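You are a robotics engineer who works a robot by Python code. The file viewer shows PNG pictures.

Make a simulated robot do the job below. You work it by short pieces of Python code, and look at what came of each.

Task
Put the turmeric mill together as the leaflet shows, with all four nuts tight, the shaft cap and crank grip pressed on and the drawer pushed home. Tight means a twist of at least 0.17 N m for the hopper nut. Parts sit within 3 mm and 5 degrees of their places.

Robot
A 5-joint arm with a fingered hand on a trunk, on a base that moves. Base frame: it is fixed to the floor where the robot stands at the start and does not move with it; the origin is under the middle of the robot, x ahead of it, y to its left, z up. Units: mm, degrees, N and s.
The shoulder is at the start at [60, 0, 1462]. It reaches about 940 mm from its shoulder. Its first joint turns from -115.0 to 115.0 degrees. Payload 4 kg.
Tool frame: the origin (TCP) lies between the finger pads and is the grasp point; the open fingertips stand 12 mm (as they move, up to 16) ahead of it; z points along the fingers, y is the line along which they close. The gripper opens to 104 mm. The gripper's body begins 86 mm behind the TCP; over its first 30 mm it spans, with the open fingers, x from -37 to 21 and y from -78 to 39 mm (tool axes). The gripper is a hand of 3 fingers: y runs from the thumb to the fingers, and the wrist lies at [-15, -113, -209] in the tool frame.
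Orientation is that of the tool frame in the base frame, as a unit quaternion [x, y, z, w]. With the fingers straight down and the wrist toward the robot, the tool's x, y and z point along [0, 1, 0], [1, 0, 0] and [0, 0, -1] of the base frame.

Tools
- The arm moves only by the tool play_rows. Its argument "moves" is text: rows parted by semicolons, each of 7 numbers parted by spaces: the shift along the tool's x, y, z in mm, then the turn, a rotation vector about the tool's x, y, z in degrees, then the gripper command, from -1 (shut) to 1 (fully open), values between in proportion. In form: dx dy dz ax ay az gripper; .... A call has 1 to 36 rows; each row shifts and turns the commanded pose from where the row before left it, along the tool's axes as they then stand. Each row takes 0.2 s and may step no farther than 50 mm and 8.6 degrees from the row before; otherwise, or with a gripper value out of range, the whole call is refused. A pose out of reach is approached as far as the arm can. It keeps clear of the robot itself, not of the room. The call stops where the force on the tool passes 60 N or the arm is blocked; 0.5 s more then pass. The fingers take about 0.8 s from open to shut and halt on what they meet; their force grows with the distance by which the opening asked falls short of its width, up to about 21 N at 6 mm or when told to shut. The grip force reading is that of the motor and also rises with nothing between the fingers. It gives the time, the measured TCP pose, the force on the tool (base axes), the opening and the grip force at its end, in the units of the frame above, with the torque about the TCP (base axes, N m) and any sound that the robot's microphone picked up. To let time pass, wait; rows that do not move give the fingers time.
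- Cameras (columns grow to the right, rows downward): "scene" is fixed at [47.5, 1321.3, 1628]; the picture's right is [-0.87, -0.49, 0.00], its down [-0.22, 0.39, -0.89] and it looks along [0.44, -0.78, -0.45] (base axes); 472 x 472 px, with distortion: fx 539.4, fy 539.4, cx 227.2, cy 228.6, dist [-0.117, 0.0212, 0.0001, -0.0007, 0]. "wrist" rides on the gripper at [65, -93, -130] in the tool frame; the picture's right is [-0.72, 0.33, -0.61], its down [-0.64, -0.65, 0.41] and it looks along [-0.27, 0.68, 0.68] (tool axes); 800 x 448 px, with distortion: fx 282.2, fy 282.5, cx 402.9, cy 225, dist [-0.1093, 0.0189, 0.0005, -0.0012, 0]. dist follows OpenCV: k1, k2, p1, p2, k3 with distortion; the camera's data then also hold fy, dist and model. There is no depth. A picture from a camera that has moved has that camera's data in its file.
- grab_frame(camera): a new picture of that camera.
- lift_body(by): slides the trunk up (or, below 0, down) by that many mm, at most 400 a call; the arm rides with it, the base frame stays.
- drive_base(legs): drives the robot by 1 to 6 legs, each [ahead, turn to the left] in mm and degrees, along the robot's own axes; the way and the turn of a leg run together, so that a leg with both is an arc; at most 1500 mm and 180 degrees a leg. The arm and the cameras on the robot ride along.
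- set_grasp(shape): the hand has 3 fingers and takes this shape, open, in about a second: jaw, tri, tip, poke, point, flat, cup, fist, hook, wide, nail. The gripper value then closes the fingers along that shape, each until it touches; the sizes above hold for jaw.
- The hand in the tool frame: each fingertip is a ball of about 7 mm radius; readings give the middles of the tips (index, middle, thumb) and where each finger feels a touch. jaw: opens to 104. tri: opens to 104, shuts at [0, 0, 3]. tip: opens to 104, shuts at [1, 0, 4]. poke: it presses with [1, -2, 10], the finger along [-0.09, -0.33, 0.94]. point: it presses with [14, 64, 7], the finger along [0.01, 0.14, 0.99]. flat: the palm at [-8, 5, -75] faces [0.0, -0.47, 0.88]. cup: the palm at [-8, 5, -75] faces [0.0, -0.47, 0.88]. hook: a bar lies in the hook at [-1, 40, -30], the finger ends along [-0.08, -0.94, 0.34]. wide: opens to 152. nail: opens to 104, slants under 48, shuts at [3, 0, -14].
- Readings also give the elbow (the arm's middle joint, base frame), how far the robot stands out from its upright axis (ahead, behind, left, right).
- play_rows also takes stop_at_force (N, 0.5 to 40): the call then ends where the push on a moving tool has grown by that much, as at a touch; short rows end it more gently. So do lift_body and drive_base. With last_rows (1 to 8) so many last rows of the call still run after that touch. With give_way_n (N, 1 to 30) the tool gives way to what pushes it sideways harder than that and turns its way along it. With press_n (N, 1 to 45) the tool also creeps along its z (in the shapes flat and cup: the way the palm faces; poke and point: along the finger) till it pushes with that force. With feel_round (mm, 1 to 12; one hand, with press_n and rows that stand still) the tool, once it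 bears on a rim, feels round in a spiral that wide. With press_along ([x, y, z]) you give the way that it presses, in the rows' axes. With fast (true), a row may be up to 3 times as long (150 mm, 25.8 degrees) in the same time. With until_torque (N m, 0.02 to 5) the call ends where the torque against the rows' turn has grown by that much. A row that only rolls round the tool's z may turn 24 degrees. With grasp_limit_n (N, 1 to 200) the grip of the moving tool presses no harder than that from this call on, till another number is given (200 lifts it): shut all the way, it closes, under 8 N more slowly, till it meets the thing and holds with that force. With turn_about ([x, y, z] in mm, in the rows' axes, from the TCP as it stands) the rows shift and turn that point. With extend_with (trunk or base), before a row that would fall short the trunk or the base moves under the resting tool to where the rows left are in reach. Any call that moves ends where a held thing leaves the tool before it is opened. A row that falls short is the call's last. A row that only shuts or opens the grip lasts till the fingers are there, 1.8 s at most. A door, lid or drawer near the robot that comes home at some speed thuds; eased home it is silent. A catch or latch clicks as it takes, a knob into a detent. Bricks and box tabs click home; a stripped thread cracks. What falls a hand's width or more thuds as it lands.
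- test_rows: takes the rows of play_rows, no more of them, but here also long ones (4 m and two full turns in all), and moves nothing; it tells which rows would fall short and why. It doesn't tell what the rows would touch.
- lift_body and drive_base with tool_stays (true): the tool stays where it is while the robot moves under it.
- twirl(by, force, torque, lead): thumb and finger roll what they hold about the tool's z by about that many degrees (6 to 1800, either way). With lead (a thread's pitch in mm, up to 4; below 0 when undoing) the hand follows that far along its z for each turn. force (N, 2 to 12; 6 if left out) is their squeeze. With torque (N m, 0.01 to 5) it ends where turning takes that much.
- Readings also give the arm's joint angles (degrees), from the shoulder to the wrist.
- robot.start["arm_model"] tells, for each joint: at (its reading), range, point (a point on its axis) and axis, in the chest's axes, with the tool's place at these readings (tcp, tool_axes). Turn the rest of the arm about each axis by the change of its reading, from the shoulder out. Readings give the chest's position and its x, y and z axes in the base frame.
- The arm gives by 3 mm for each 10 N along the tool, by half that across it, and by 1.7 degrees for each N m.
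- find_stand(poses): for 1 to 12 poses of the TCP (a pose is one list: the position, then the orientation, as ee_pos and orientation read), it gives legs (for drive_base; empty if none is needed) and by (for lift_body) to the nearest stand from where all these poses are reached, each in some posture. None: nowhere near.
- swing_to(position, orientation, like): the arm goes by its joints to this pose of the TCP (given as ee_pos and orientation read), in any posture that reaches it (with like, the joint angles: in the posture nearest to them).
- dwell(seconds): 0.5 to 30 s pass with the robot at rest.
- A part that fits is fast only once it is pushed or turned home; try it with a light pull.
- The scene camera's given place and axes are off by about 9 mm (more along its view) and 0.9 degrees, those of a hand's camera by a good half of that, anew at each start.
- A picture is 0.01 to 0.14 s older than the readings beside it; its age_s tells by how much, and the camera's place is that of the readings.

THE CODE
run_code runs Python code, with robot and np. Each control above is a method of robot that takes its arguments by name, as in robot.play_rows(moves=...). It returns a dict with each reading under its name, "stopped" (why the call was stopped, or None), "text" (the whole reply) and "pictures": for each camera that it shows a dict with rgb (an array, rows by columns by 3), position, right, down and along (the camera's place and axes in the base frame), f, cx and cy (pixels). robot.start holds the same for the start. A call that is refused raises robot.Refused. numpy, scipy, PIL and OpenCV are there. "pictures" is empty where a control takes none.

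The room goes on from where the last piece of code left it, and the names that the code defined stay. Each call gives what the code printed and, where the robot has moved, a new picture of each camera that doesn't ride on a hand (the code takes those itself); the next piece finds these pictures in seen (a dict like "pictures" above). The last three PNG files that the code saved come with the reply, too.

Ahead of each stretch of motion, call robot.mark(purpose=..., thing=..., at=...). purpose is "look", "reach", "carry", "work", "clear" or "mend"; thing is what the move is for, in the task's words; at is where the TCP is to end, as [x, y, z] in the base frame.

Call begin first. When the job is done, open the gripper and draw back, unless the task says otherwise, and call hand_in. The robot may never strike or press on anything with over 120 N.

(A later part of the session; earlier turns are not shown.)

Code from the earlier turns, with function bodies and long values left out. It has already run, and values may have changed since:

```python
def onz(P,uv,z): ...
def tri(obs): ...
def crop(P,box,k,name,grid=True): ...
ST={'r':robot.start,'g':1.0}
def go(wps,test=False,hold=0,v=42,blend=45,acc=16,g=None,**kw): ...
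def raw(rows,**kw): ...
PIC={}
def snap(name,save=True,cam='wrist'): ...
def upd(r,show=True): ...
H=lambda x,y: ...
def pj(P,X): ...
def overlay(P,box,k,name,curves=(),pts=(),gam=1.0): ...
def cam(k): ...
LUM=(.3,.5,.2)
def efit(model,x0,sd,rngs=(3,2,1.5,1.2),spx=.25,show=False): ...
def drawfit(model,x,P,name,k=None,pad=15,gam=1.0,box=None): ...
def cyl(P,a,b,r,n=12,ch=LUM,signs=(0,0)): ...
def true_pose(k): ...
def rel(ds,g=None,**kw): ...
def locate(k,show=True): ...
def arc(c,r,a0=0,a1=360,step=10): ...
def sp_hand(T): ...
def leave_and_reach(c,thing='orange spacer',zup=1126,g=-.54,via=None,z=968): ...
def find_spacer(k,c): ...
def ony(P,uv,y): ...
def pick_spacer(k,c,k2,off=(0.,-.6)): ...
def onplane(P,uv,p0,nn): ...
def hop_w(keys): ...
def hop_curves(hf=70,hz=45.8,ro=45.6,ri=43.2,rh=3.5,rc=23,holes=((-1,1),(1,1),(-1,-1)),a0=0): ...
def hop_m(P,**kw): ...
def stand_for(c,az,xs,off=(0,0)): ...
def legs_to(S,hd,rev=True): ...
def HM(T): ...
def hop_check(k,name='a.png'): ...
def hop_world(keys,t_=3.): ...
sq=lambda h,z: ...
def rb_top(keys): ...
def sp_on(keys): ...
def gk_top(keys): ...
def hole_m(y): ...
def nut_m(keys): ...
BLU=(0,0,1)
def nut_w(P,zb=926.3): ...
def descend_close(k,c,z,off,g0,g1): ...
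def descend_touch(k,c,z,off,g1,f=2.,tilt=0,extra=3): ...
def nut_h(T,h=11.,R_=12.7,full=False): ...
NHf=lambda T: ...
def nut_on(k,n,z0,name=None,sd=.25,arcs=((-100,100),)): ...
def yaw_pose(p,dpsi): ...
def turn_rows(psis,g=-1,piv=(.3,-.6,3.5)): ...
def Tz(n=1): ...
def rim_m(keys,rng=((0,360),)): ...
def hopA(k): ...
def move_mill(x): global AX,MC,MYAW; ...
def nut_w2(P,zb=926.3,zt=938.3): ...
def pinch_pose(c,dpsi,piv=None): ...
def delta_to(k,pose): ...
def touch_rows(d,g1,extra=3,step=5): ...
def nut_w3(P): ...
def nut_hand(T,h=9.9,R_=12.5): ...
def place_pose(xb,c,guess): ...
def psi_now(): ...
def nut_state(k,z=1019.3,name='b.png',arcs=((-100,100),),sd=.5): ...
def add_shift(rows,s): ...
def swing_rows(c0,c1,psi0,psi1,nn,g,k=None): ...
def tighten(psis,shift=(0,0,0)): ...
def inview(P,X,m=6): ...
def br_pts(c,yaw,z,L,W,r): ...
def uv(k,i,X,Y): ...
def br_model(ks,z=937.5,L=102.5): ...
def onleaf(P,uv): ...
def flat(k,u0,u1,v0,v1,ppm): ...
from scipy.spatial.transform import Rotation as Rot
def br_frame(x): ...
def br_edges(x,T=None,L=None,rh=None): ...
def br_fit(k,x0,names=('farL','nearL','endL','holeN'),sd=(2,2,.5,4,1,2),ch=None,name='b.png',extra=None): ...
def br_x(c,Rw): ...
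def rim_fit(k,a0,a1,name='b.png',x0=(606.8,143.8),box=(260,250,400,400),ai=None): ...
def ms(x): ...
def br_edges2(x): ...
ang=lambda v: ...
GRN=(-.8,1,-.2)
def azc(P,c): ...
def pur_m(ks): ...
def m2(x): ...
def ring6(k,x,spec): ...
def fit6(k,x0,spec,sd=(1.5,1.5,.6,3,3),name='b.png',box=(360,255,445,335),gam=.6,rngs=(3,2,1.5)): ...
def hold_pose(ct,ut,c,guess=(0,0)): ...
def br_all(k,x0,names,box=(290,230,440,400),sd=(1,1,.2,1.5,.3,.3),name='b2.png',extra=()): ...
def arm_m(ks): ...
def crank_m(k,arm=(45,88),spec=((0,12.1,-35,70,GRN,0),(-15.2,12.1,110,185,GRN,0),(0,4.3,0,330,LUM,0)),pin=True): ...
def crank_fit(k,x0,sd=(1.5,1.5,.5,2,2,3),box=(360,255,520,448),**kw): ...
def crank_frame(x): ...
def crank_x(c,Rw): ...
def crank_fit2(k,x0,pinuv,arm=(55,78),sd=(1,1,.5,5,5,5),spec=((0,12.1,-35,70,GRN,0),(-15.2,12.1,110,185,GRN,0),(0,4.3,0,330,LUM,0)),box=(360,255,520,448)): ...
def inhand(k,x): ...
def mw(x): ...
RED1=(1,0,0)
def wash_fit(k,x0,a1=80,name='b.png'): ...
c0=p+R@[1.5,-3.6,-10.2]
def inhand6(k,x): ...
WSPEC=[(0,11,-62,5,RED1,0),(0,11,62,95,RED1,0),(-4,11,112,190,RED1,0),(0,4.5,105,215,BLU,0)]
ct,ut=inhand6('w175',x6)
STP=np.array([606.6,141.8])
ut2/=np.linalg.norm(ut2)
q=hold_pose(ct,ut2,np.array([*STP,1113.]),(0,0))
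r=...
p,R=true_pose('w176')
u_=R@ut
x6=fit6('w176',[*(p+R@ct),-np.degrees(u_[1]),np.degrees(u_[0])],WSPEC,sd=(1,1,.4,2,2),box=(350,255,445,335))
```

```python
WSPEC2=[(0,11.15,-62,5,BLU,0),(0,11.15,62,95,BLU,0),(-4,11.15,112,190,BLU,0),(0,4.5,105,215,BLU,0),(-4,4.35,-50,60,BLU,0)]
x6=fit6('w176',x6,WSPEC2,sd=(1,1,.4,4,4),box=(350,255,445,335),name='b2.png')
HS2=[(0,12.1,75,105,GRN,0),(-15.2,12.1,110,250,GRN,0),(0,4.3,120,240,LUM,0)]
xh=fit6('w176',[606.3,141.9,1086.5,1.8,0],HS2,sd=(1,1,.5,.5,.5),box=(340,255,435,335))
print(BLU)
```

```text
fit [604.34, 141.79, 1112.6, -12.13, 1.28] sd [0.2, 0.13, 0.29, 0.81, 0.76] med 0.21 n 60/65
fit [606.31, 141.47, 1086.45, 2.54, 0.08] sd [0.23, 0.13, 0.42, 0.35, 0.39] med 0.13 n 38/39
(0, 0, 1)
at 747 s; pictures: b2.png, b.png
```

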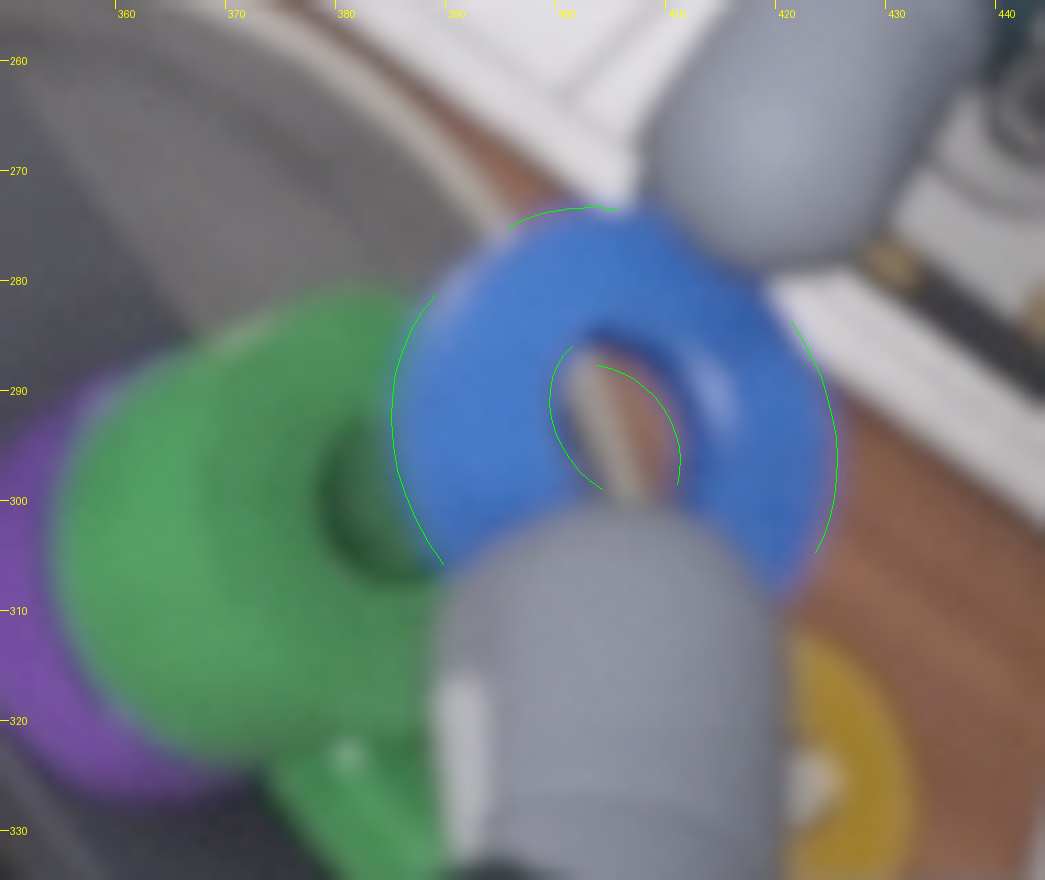

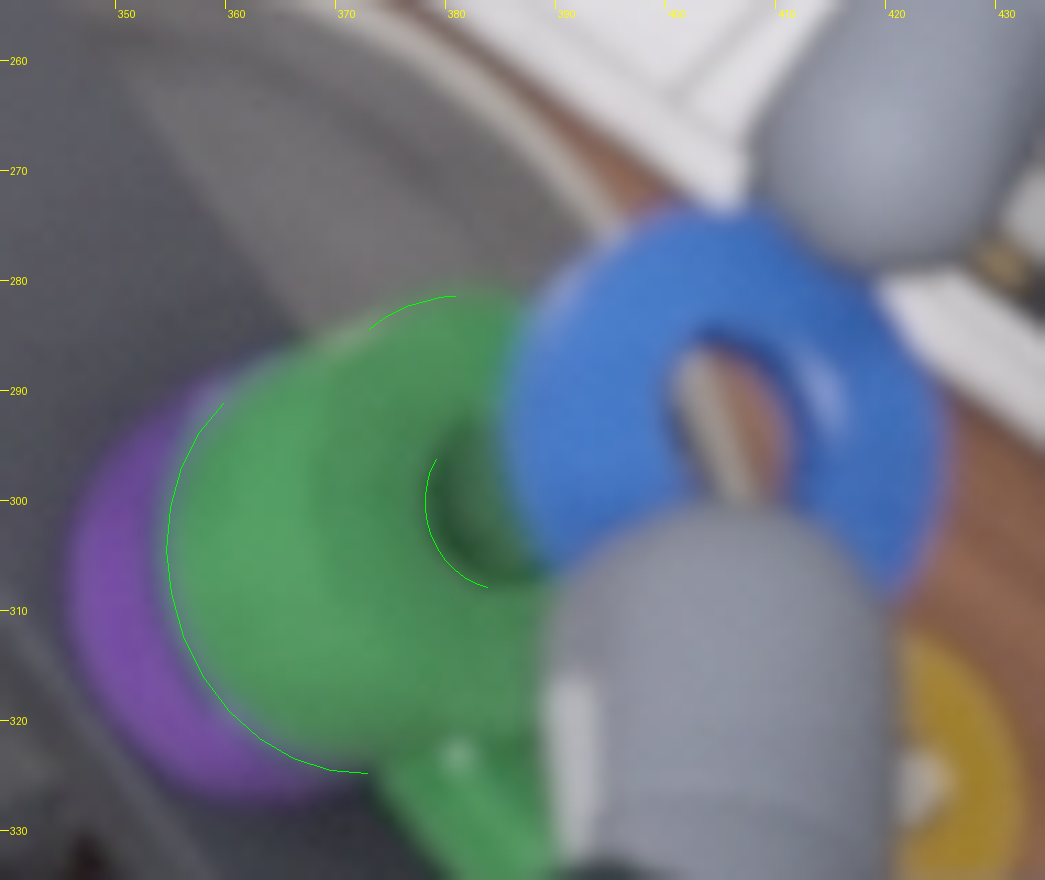

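```python
xx=np.array([604.4,141.7,1112.4,-9.5,0.]); ct,ut=inhand6('w176',xx)
STP=np.array([606.5,141.5])
q=hold_pose(ct,ut,np.array([*STP,1108.]),(0,15)); d=delta_to('w176',q); print(q,d)
r=rel([tuple(d*f) for f in (.2,.3,.3,.2)],stop_at_force=3)
snap('w177',save=False); locate('w177')
p,R=true_pose('w177'); u_=R@ut; print(p+R@ct)
BLC=(-.7,-.3,1)
WSPEC2=[(0,11.2,-50,12,BLC,0),(0,11.2,72,100,BLC,0),(-4,11.2,115,200,BLC,0),(0,4.4,110,215,BLC,0)]
x6=fit6('w177',[*(p+R@ct),-np.degrees(u_[1]),np.degrees(u_[0])],WSPEC2,sd=(1,1,.3,3,3),box=(350,255,445,335),name='b2.png')
xh=fit6('w177',[606.3,141.5,1086.5,2,0],HS2[1:],sd=(1,1,.3,.3,.3),box=(340,255,435,345))
```

```text
[ 611.84  139.74 1097.31    0.74   21.35] [ 1.84  0.26 -4.62  2.04 15.55]
t 747.9 p [ 612.   140.3 1096.6] az/tilt/roll 5.2 0.7 21.1 F [0.4, 1.3, -0.9] T [0.01, 0.03, -0.02] w 13.9 gf 4.8 | stopped: None
    touch: [[-0.7, 5.7, -7.7], -, [0.7, -15.3, -6.7]]
    joints allow a turn about the tool's z of: [0.0, 0.0]
leaflet 366 med 0.03 d [0.08, -0.36, 0.3, 0.02, -0.02, -0.04] TCP [ 612.45  140.77 1096.58]
[ 607.09  142.51 1107.26]
fit [606.83, 142.18, 1107.21, 0.71, -2.32] sd [0.16, 0.1, 0.27, 0.72, 0.93] med 0.11 n 51/52
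fit [606.41, 141.75, 1086.56, 2.21, 0.08] sd [0.14, 0.12, 0.29, 0.27, 0.28] med 0.24 n 20/26
at 748 s; pictures: scene, b2.png, b.png
```

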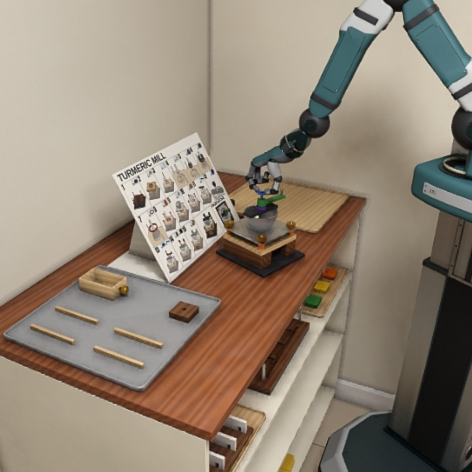

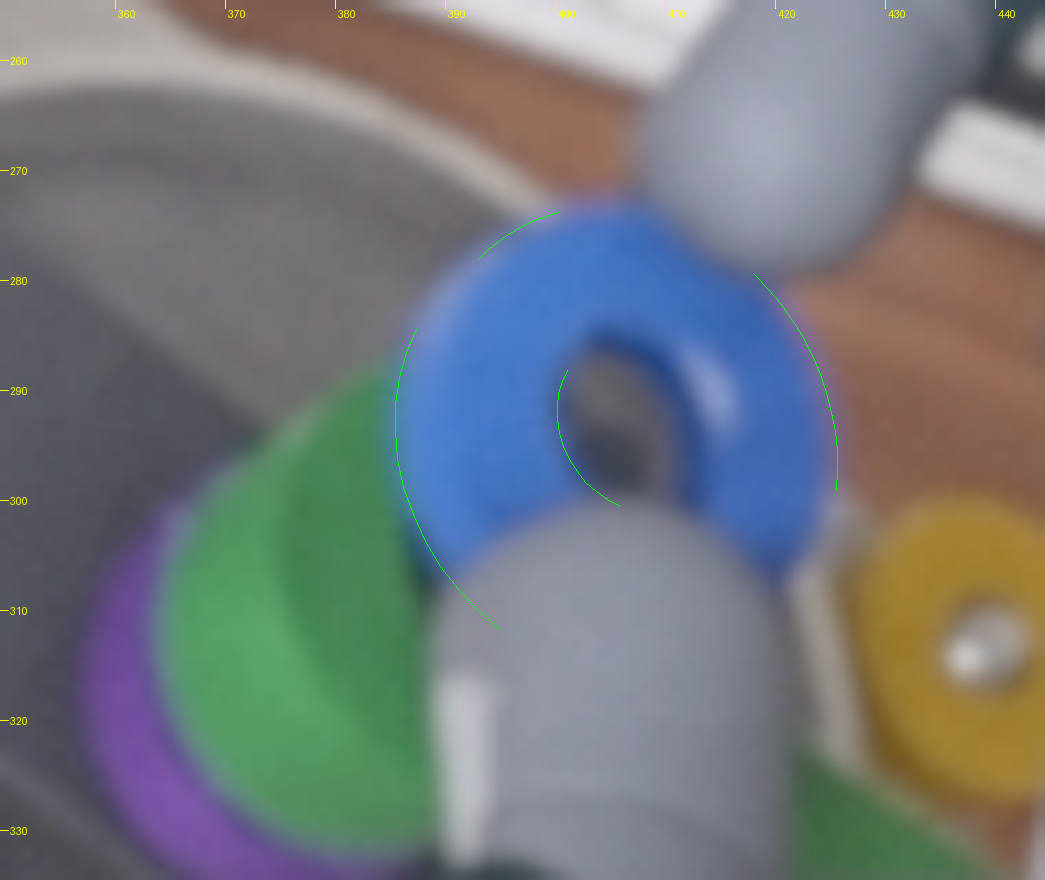

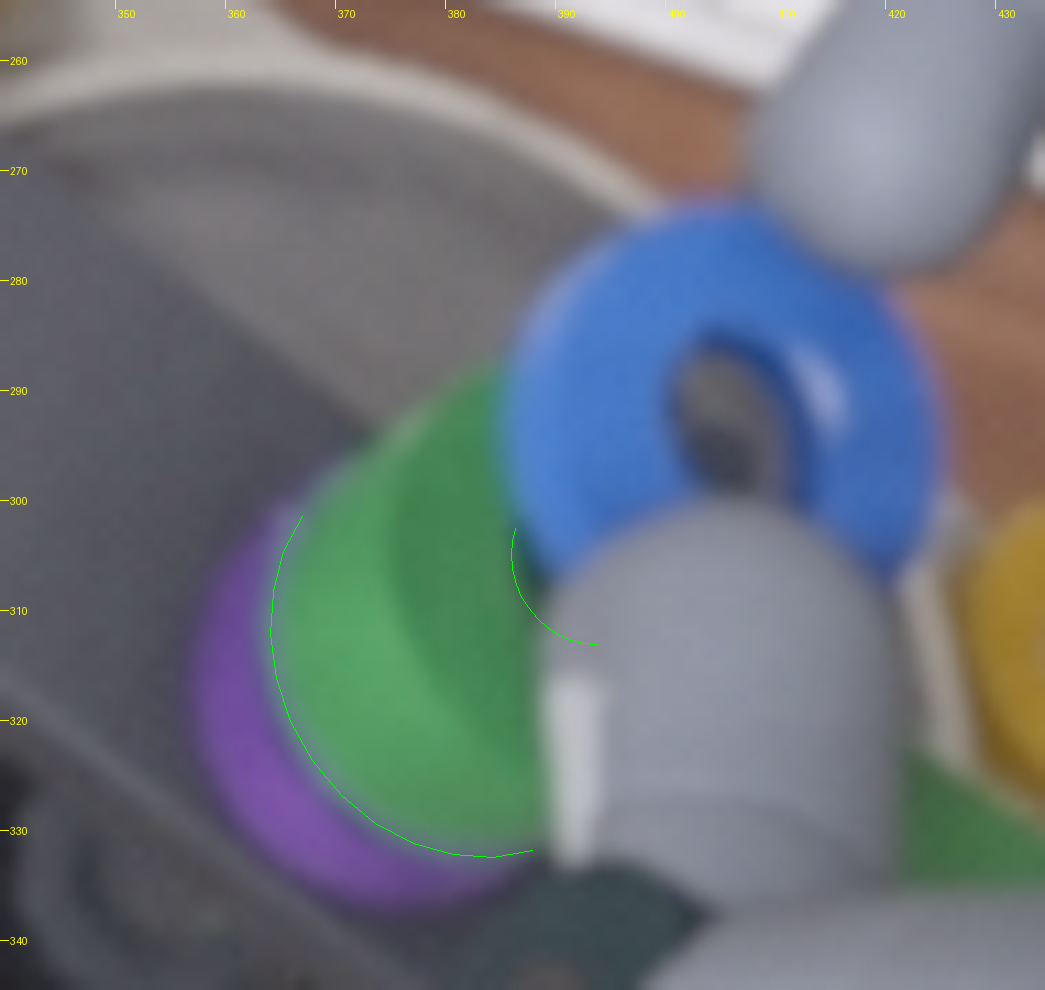

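```python
r=rel([(-.4,-.5,-.5,0,0)]+[(0,0,-1,0,0)]*5+[(0,0,-1.8,0,0)]*6,stop_at_force=2); print(r['fingertips'])
snap('w178',save=False); locate('w178')
p,R=true_pose('w178'); u_=R@ut; print(p+R@ct)
x6=fit6('w178',[*(p+R@ct),-np.degrees(u_[1]),np.degrees(u_[0])],WSPEC2[:3],sd=(1,1,.5,3,3),box=(350,255,445,335))
```

```text
t 751.1 p [ 612.2  140.5 1081.4] az/tilt/roll 5.0 0.6 20.8 F [-0.3, 0.2, -0.2] T [0.01, -0.01, -0.01] w 13.8 gf 4.8 | stopped: stopped in row 12: the force on the tool changed by as much as was asked; the commanded pose now lies on the row's line, as far along as the tool got
    touch: [[0.4, 5.8, -7.8], -, [-0.5, -14.7, -7.8]]
    joints allow a turn about the tool's z of: [0.0, 0.0]
    stopped in row 12: the force on the tool changed by as much as was asked; the commanded pose now lies on the row's line, as far along as the tool got
[[3.1, 11.0, -13.3], [-9.1, -3.1, -56.6], [1.9, -20.1, -15.9]]
leaflet 353 med 0.03 d [-0.8, -0.97, -0.03, -0.0, 0.01, -0.03] TCP [ 611.51  140.02 1081.62]
[ 606.15  141.77 1092.3 ]
fit [606.25, 141.48, 1092.16, 1.65, -7.19] sd [0.25, 0.14, 0.44, 0.98, 1.4] med 0.12 n 38/39
at 751 s; pictures: scene, b.png
```

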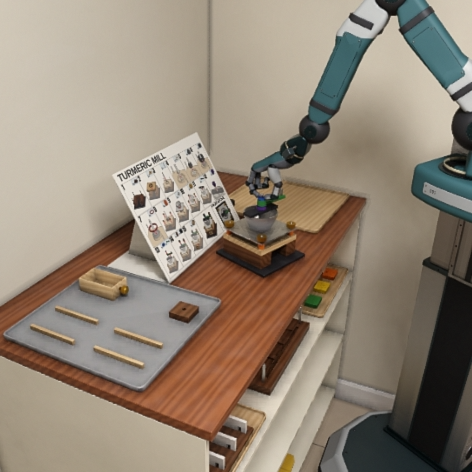

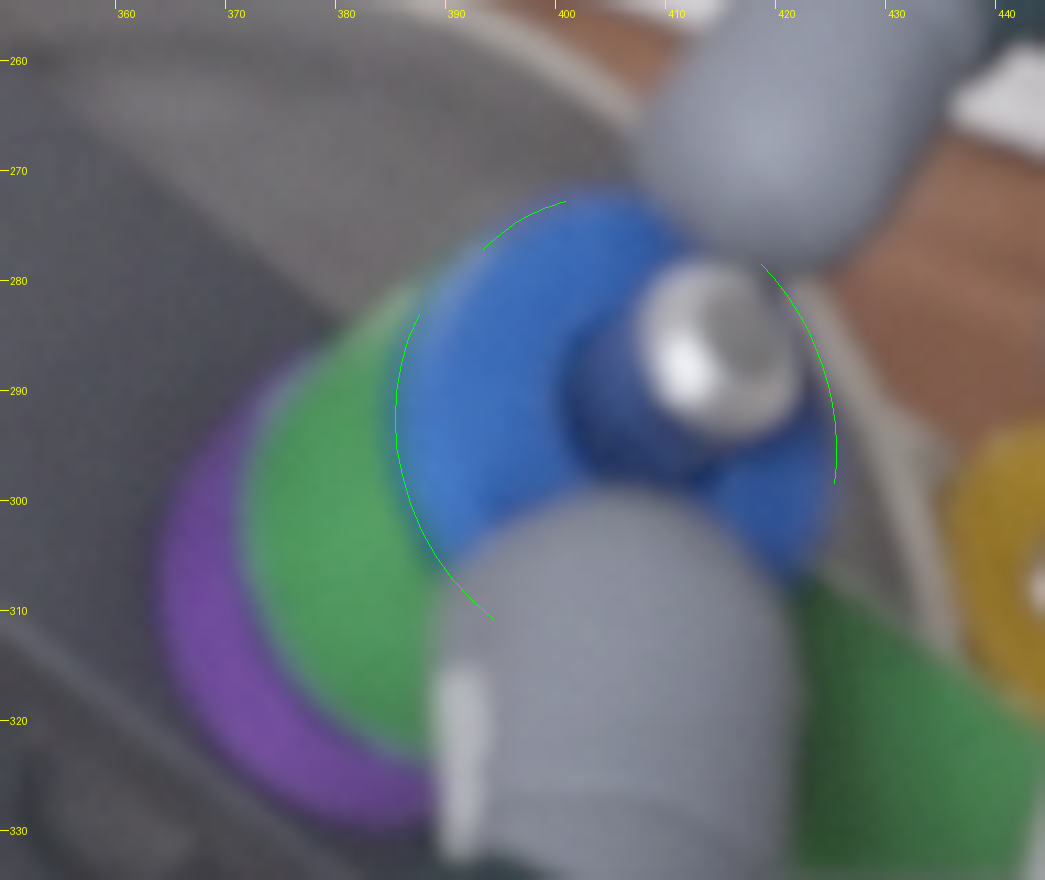

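```python
robot.mark(purpose='clear',thing='blue washer',at=[628,105,1135])
r=rel([(0,0,0,0,0,-.45),(0,0,3,0,0,-.4),(0,0,14,0,-2,-.4),(1,-2,20,0,-6,-.35),(6,-12,12,-.3,-7,-.2),(9,-20,4,-.3,-6,0)])
snap('w179'); locate('w179')
u=pj(cam('w179'),np.array([606.4,141.6,1090.]))
WS3=[(0,11.2,-110,-35,BLC,0),(0,11.2,35,100,BLC,0),(-4,11.2,110,250,BLC,0)]
x6=fit6('w179',[606.4,141.6,1090.5,2,0],WS3,sd=(.4,.4,2,2,2),box=(u[0]-50,u[1]-35,u[0]+40,u[1]+45))
overlay(PIC['w165'],(45,165,145,245),10,'b2.png',gam=.5)
overlay(PIC['w173'],(280,55,355,125),12,'b3.png',gam=.5)
```

```text
t 753.4 p [ 626.7  106.1 1135.8] az/tilt/roll 2.5 -0.2 0.5 F [0.1, -0.4, -0.3] T [0.0, -0.02, -0.01] w 52.7 gf 0.0 | stopped: None
    joints allow a turn about the tool's z of: [0.0, 0.0]
leaflet 368 med 0.03 d [0.29, -0.06, -0.34, -0.01, 0.04, -0.07] TCP [ 626.5   106.58 1134.98]
fit [606.24, 141.44, 1092.08, 2.75, -2.18] sd [0.17, 0.08, 0.46, 1.21, 1.45] med 0.11 n 39/39
at 753 s; pictures: scene, b.png, b2.png, b3.png
```

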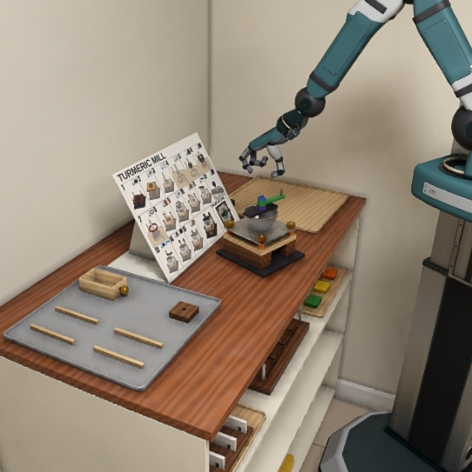

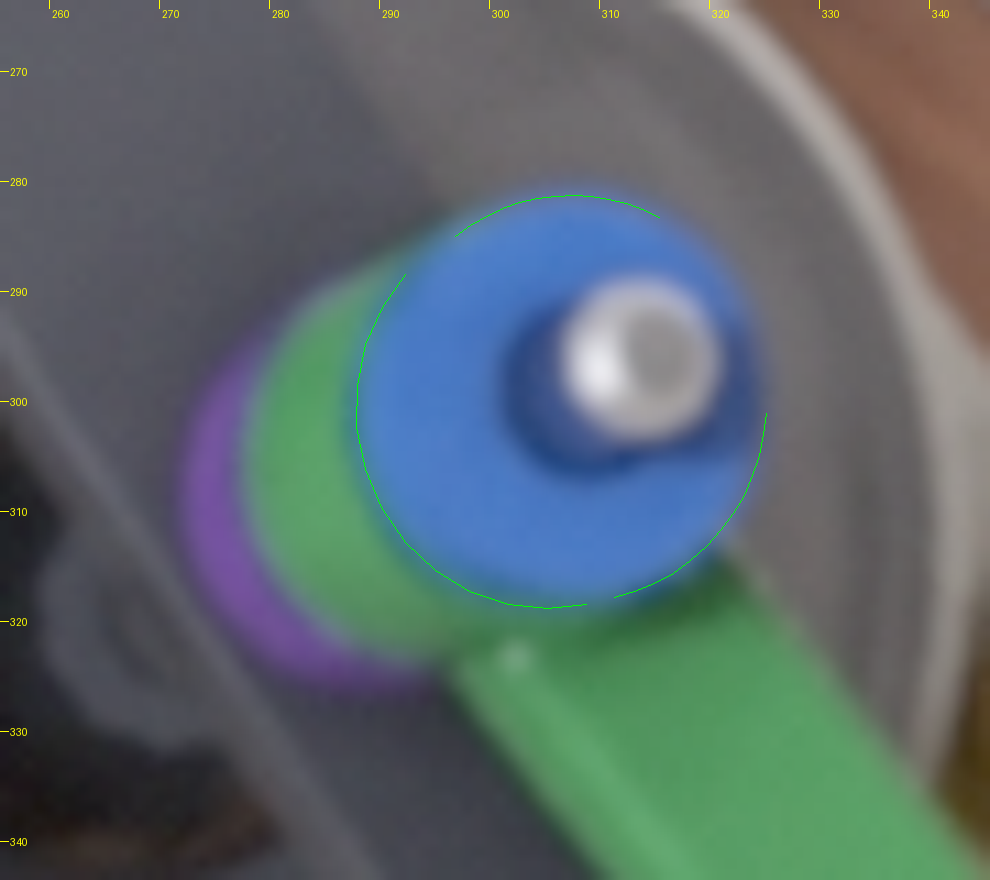

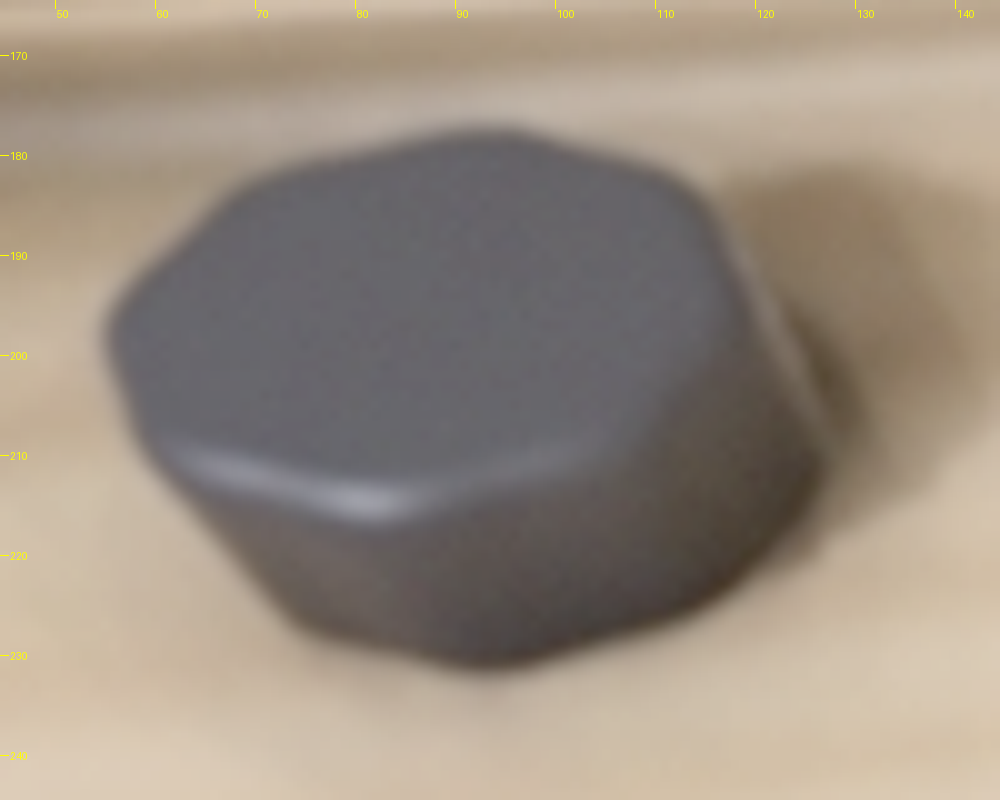

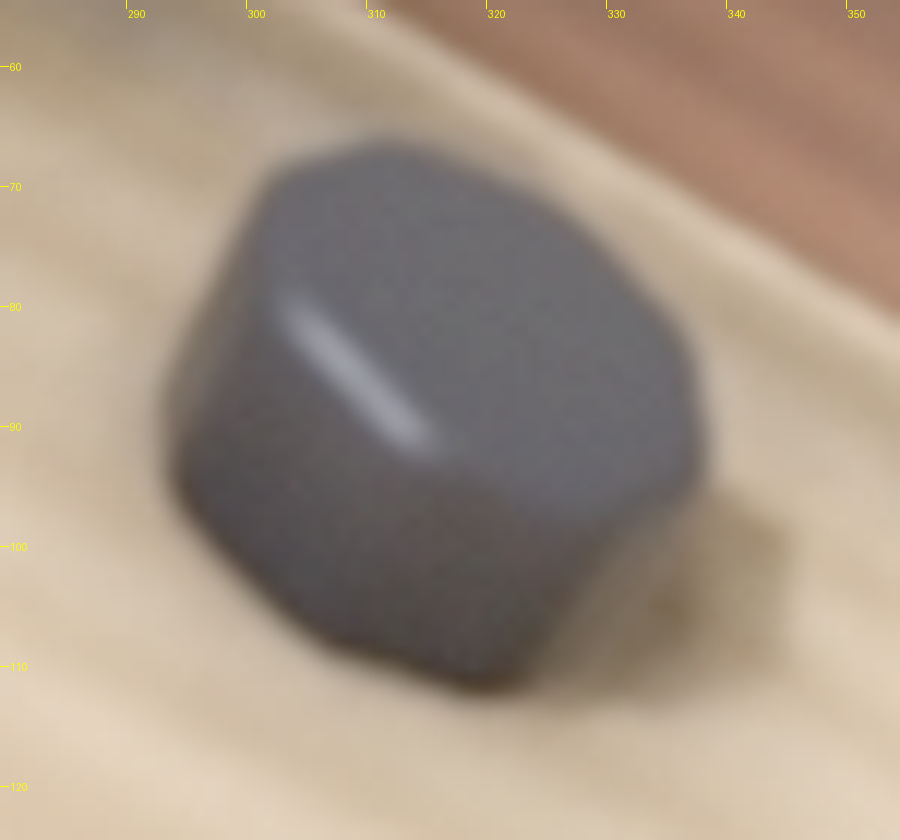

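```python
def lobes(c,r0,a,ph,a0,a1,n=20,Rr=np.eye(3),dz=0):
    t=np.radians(np.linspace(a0,a1,n)); r_=r0+a*np.cos(8*(t-np.radians(ph)))
    return np.c_[r_*np.cos(t),r_*np.sin(t),dz+0*t]@Rr.T+np.array(c)
C0=np.array([832,-106,945.])
def cap_m(ks):
    def m(x):
        o=[]
        for k in ks:
            P=cam(k); a_=azc(P,C0)
            o+=[(P,lobes([x[0],x[1],x[2]],x[3],x[4],x[5],a_-80,a_+80),0,LUM),(P,lobes([x[0],x[1],926.8],x[3],x[4],x[5],a_+115,a_+245),0,LUM)]
        return o
    return m
print(tri([(cam('w165'),(87,196)),(cam('w173'),(319,81.5)),(cam('w167'),(59,155))]))
best=[]
for ph in (0,15,30):
    m=cap_m(['w165','w173','w167']); x=efit(m,[832,-106,944,14.5,.4,ph],[3,3,2,1,.2,10],rngs=(5,3,2,1.5),show=True); best.append(x)
xk=best[0]
G0=np.array([693.5,-70,958.])
def grip_m(ks):
    def m(x):
        o=[]
        for k in ks:
            P=cam(k); a_=azc(P,G0)
            o+=[(P,arc([x[0],x[1],x[2]],x[3],a_-70,a_+20,8),0,LUM),(P,arc([x[0],x[1],927.5],x[3],a_+150,a_+235,8),0,LUM)]+cyl(P,[x[0],x[1],932],[x[0],x[1],952],x[3]+.3)[:]
        return o
    return m
mg=grip_m(['w149','w151','w173']); xg=efit(mg,[693.5,-70,957,12],[3,3,2,1],rngs=(5,3,2,1.5),show=True)
drawfit(mg,xg,cam('w151'),'b.png',gam=.7); drawfit(mg,xg,cam('w173'),'b2.png',gam=.7)
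drawfit(m,best[1],cam('w165'),'b3.png',gam=.6)
```

```text
(array([ 837.98, -104.86,  940.77]), [0.8, 0.2, 0.8])
fit [836.76, -106.52, 941.49, 15.23, -0.05, 5.29] sd [0.1, 0.04, 0.14, 0.07, 0.04, 4.58] med 0.35 n 107/120
fit [836.47, -106.52, 941.9, 14.98, 0.28, 28.36] sd [0.1, 0.04, 0.14, 0.07, 0.04, 0.96] med 0.34 n 108/120
fit [836.42, -106.53, 941.94, 14.97, 0.29, 28.49] sd [0.1, 0.04, 0.14, 0.07, 0.04, 0.92] med 0.33 n 108/120
fit [693.58, -70.5, 958.55, 12.53] sd [0.03, 0.02, 0.07, 0.02] med 0.30 n 123/141
at 753 s; pictures: b.png, b2.png, b3.png
```

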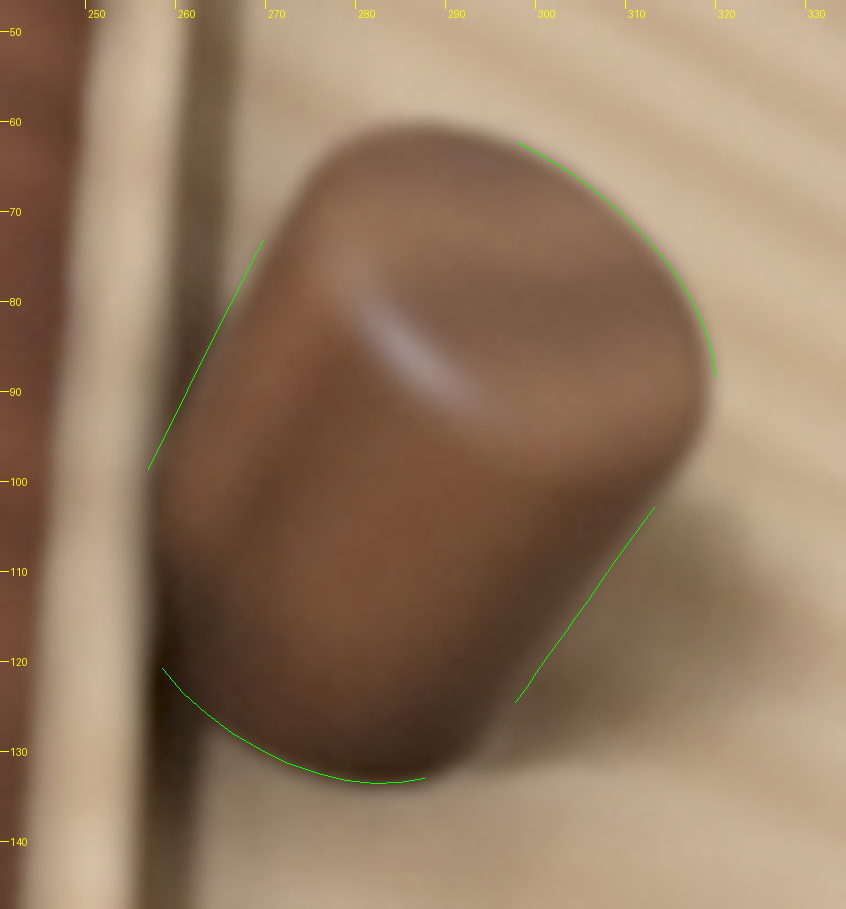

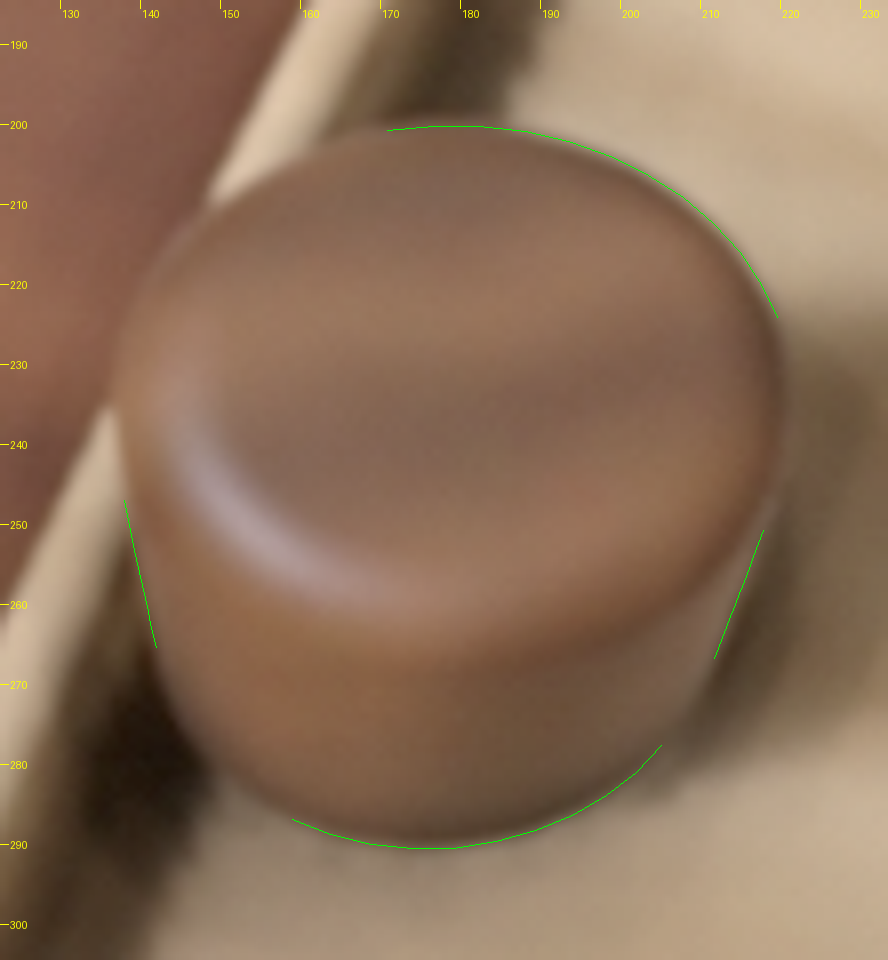

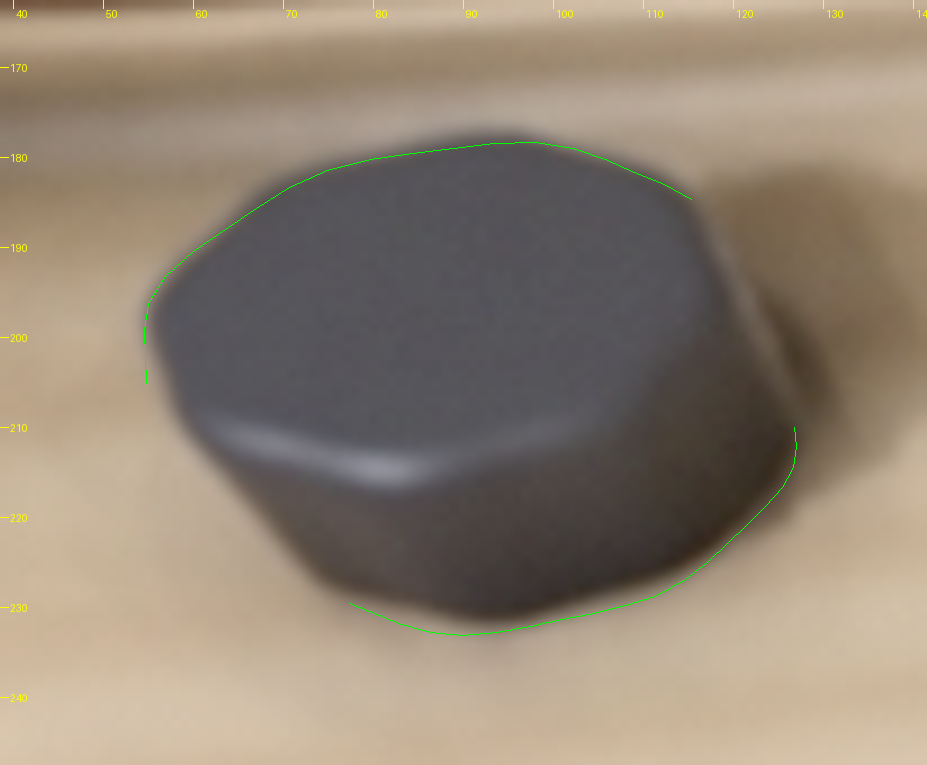

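```python
CP=np.array([836.5,-106.3,936.2]); PV=np.array([0,-.8,3.8])
q=pinch_pose(CP+[0,0,32],0,PV); q2=pinch_pose(CP,0,PV); print(q)
robot.mark(purpose='reach',thing='shaft cap',at=list(np.round(q2[:3])))
upd(robot.set_grasp(shape='tri')); ST['g']=1
wps=[(680,-20,1125,0,0,.4),(795,-102,1030,0,0,-.1),(832,-106,992,0,0,-.15),(*q,-.15)]
print(go(wps+[(*q2,-.2)],test=True))
r=go(wps,v=42,acc=14)
snap('w180'); locate('w180')
m=cap_m(['w180']); C0=np.array([836.5,-106.3,942]); xk=efit(m,[836.5,-106.3,942,15,.3,28],[2,2,1,.5,.1,6],rngs=(4,3,2,1.5),show=True)
drawfit(m,xk,cam('w180'),'b.png',gam=.6)
```

```text
[ 837.27 -106.51  972.      0.      0.  ]
t 754.3 p [ 626.6  105.8 1135.6] az/tilt/roll 2.5 -0.1 0.7 F [0.2, 0.0, 0.3] T [0.0, -0.02, 0.0] w 92.1 gf 0.0 | stopped: None
13 rows: every row is in reach
fingertips at the last pose, as now bent (base frame): [[898.0, -114.0, 938.0], [890.0, -129.0, 937.0], [783.0, -90.0, 939.0]]
None
t 758.2 p [ 839.6 -106.4  975.2] az/tilt/roll -15.1 0.3 -0.3 F [0.8, 0.2, 1.1] T [0.01, 0.02, 0.02] w 44.7 gf 0.0 | stopped: None
    joints allow a turn about the tool's z of: [0.0, 0.0]
leaflet 7 med 0.12 d [0.07, -0.58, 0.41, -0.04, -0.01, 0.01] TCP [ 839.62 -107.37  974.83]
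fit [836.81, -106.79, 942.54, 14.62, 0.36, 37.87] sd [0.09, 0.12, 0.36, 0.11, 0.04, 0.93] med 0.09 n 40/40
at 758 s; pictures: scene, w180.png, b.png
```

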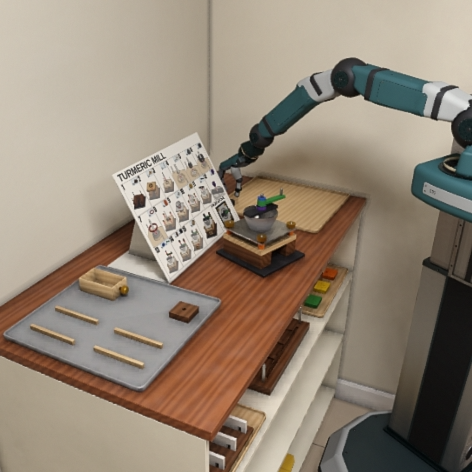

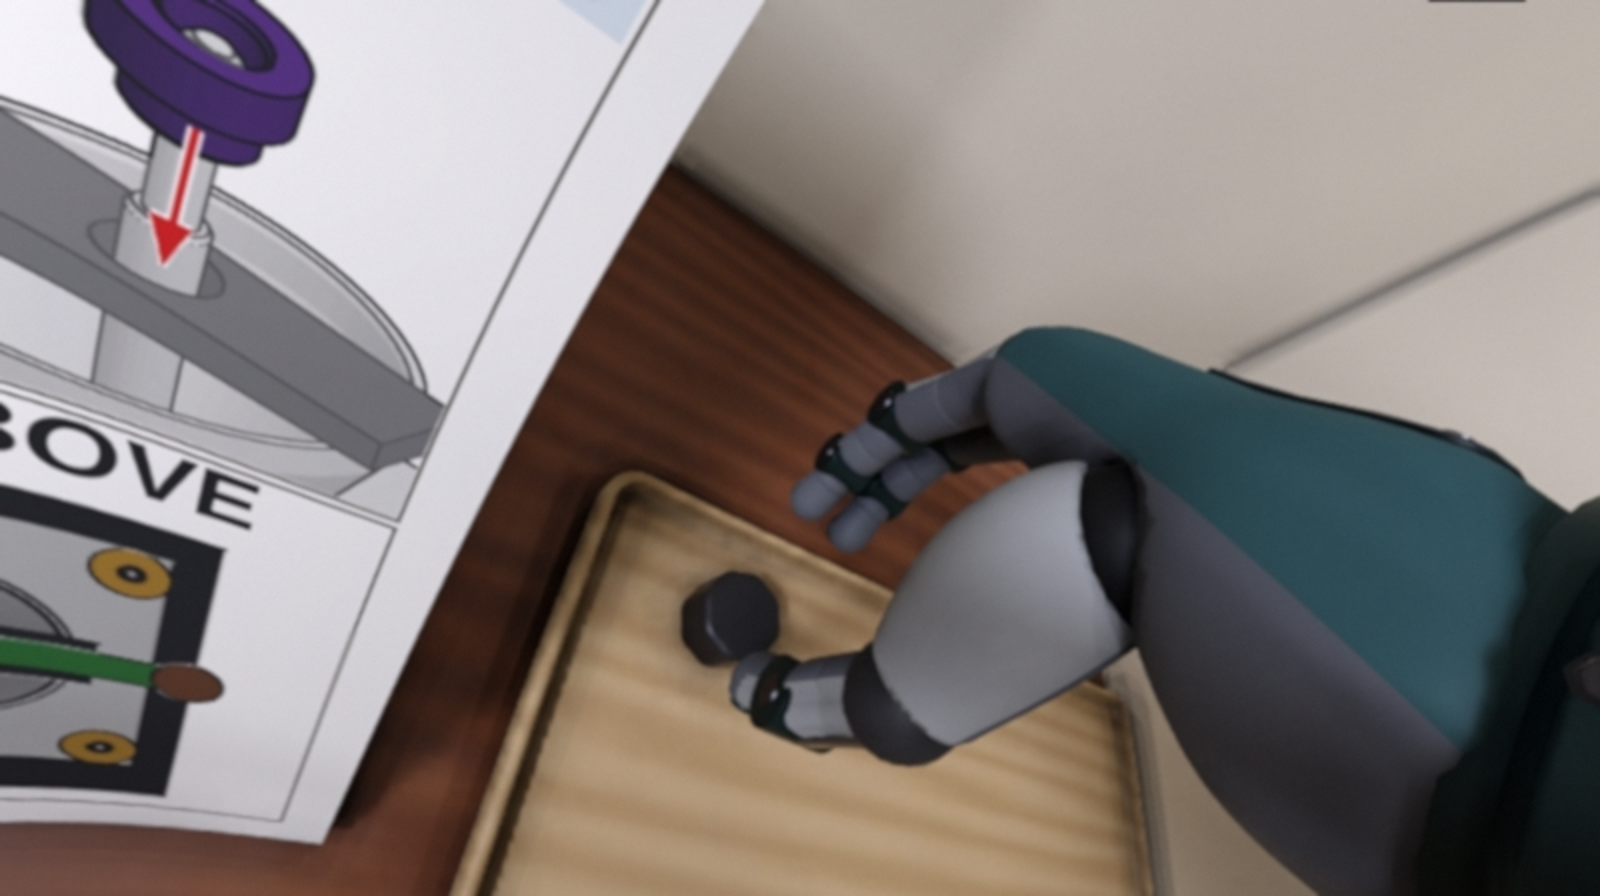

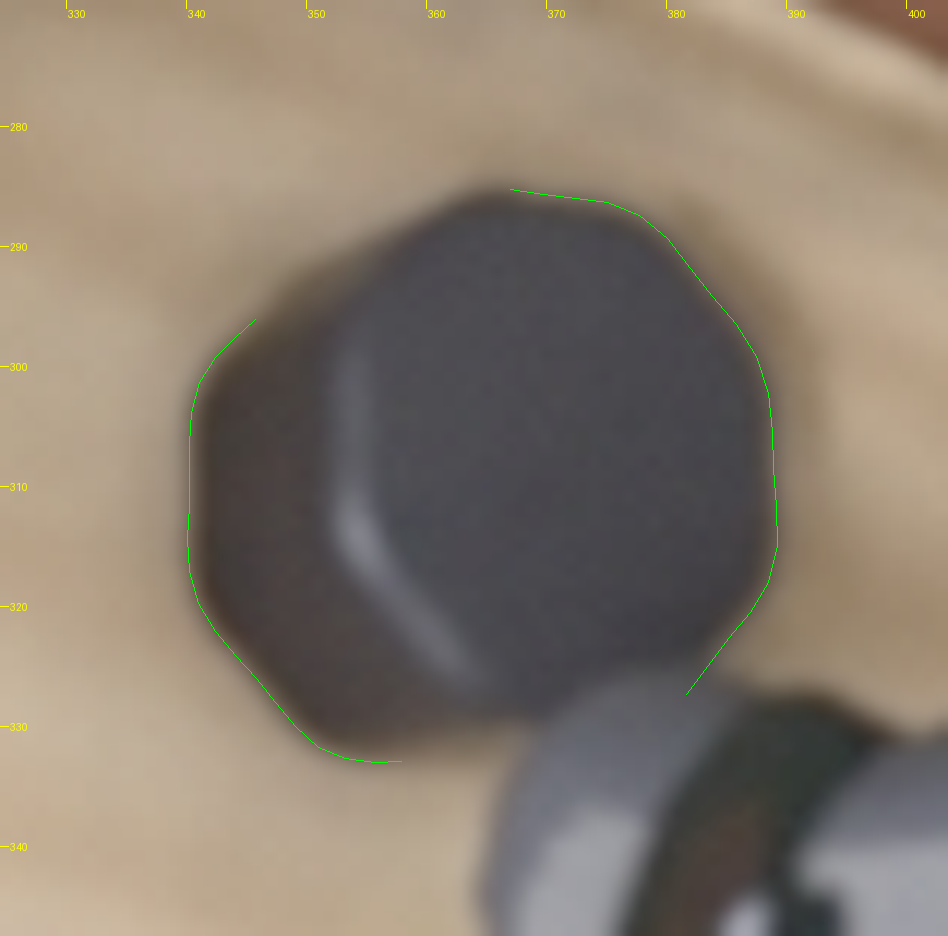

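```python
P=cam('w180'); print([onz(P,H(*u),933).round(1) for u in [(700,508),(800,560),(870,597)]])
CP=np.array([836.8,-106.8,936.6])
tp=pinch_pose(CP,0,PV); d=delta_to('w180',tp); print(d)
rows=[(d[0]*.6,d[1]*.6,d[2]*.3,d[3],d[4],-.2),(d[0]*.4,d[1]*.4,d[2]*.35,0,0,-.23),(0,0,d[2]*.22,0,0,-.23),(0,0,d[2]*.13,0,0,-.23)]
r=rel(rows,stop_at_force=4)
snap('w181',save=False); p,R=true_pose('w181'); print(p,tp)
def cap6(k,x0,arcs=((-75,45),),barcs=((112,215),),sd=(1.5,1.5,.5,3,3,4),name='b.png',box=(355,250,445,335),ch=LUM):
    P=cam(k)
    def m(x):
        Rr=Rot.from_euler('xy',x[3:5],degrees=True).as_matrix(); a_=azc(P,x[:2])
        return [(P,lobes(x[:3],14.62,.36,x[5],a_+a0,a_+a1,14,Rr),0,ch) for a0,a1 in arcs]+[(P,lobes(x[:3],14.62,.36,x[5],a_+a0,a_+a1,14,Rr,-15.75),0,ch) for a0,a1 in barcs]
    x=efit(m,x0,list(sd),rngs=(3,2,1.5),show=True)
    if name: overlay(PIC[k],box,11,name,[pj(P,X) for _,X,_,_ in m(x)],gam=.6)
    return x
xk=cap6('w181',[836.8,-106.8,942.5,0,0,37.9],arcs=((-70,80),),sd=(2,2,.3,.1,.1,2))
e=R.T@(np.array([xk[0],xk[1],xk[2]-5.9])-p)-PV; print('tool err',e)
```

```text
[array([871.6, -85.9, 933. ]), array([ 870.2, -131.8,  933. ]), array([ 868.6, -169.8,  933. ])]
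[ -2.05   0.36 -34.43  -0.26   0.34]
t 760.1 p [ 838.  -107.   940.6] az/tilt/roll -14.9 0.1 0.3 F [-0.8, -0.5, 2.4] T [0.01, -0.07, 0.02] w 37.3 gf 0.0 | stopped: None
    touch: [[13.3, 31.6, 7.2], -, -]
    joints allow a turn about the tool's z of: [0.0, 0.0]
[ 837.62 -106.63  940.34] [ 837.57 -107.01  940.4     0.      0.  ]
fit [837.01, -106.08, 942.34, 0.0, -0.0, 37.22] sd [0.12, 0.13, 0.2, 0.1, 0.1, 0.96] med 0.10 n 28/28
tool err [0.36 0.05 0.1 ]
at 760 s; pictures: scene, b.png
```

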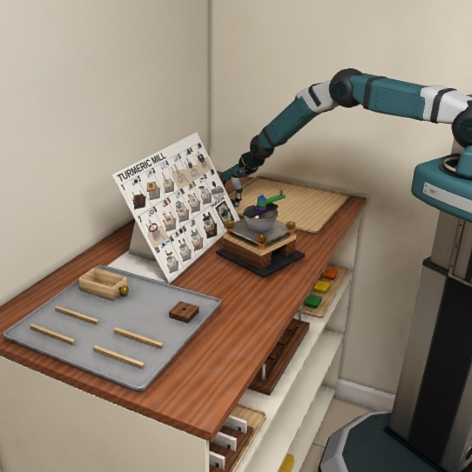

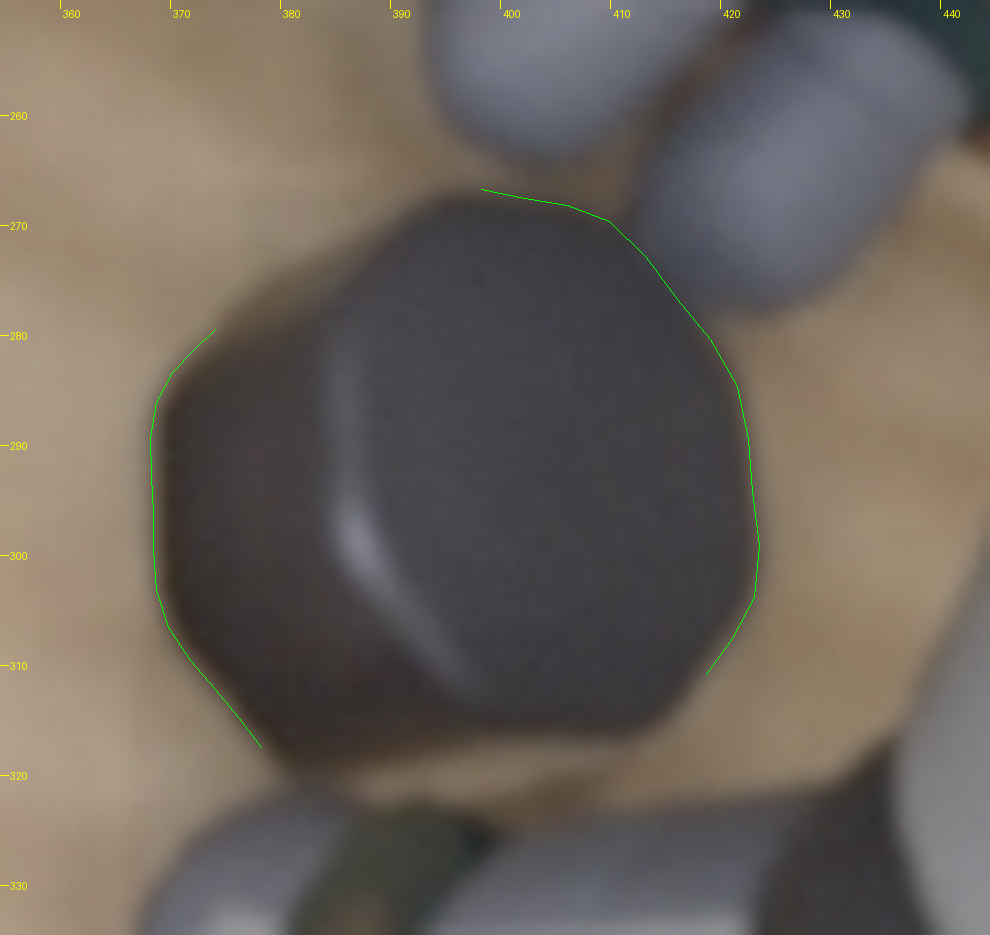

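```python
r=rel([(0,0,0,0,0,-1)]*3,grasp_limit_n=10); print(r['fingertips'])
snap('w182',save=False)
xk=cap6('w182',[837,-106.1,942.4,0,0,37.2],arcs=((-55,5),(60,80)),barcs=((112,190),),sd=(1.5,1.5,.2,.5,.5,4),name='b2.png')
ct,ut=inhand6('w182',xk); print(ct,ut)
p,R=true_pose('w182'); ph_t=xk[5]-np.degrees(np.arctan2(R[1,1],R[0,1]))
q=hold_pose(ct,ut,np.array([*STP,1124.]),(0,0)); print(q)
robot.mark(purpose='carry',thing='shaft cap',at=[607,142,1106])
r=go([(833,-106,975,0,0,-1),(770,-98,1060,0,0,-1),(680,-10,1138,0,0,-1),(620,110,1140,q[3],q[4],-1),(*q,-1)],v=42,acc=12,blend=30)
print(r['fingertips'])
snap('w183'); locate('w183')
p,R=true_pose('w183'); u_=R@ut; print(p+R@ct)
xk=cap6('w183',[*(p+R@ct),-np.degrees(u_[1]),np.degrees(u_[0]),ph_t+np.degrees(np.arctan2(R[1,1],R[0,1]))],arcs=((-55,5),(60,80)),barcs=((112,190),),sd=(1,1,.3,2,2,3))
```

```text
t 762.2 p [ 836.5 -105.3  938.3] az/tilt/roll -14.8 0.0 0.4 F [0.1, -0.6, 0.5] T [-0.01, 0.02, -0.01] w 22.3 gf 10.2 | stopped: None
    mean force: [-0.03, 0.01, 0.31]
    touch: [[6.8, 13.9, 4.6], [-6.1, 15.0, 4.0], [1.7, -13.9, 3.1]]
    joints allow a turn about the tool's z of: [0.0, 0.0]
[[8.9, 18.8, 3.8], [-7.6, 18.2, 3.9], [0.1, -18.9, 2.9]]
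fit [836.49, -105.23, 942.45, -0.37, -0.2, 38.64] sd [0.12, 0.12, 0.16, 0.44, 0.45, 0.88] med 0.12 n 42/42
[ 0.61 -0.36 -4.19] [ 0.01 -0.   -1.  ]
[ 606.9   140.96 1119.81   -0.19    0.85]
t 765.7 p [ 607.9  140.6 1119.7] az/tilt/roll 6.6 -0.4 0.7 F [-1.0, 0.1, 0.6] T [0.04, 0.01, 0.01] w 22.4 gf 9.8 | stopped: None
    touch: [[6.7, 13.6, 3.8], [-5.6, 14.0, 4.6], [1.6, -13.8, 2.7]]
    joints allow a turn about the tool's z of: [0.0, 0.0]
[[9.7, 17.7, 4.7], [-7.6, 18.2, 3.9], [0.1, -18.9, 2.9]]
leaflet 316 med 0.03 d [-0.15, 0.24, 0.39, -0.0, 0.0, 0.02] TCP [ 607.69  140.8  1119.18]
[ 607.3   141.34 1123.37]
fit [606.91, 142.05, 1123.51, -3.51, -1.07, 56.84] sd [0.23, 0.22, 0.23, 1.45, 1.25, 1.24] med 0.16 n 39/42
at 766 s; pictures: scene, b2.png, w183.png, b.png
```

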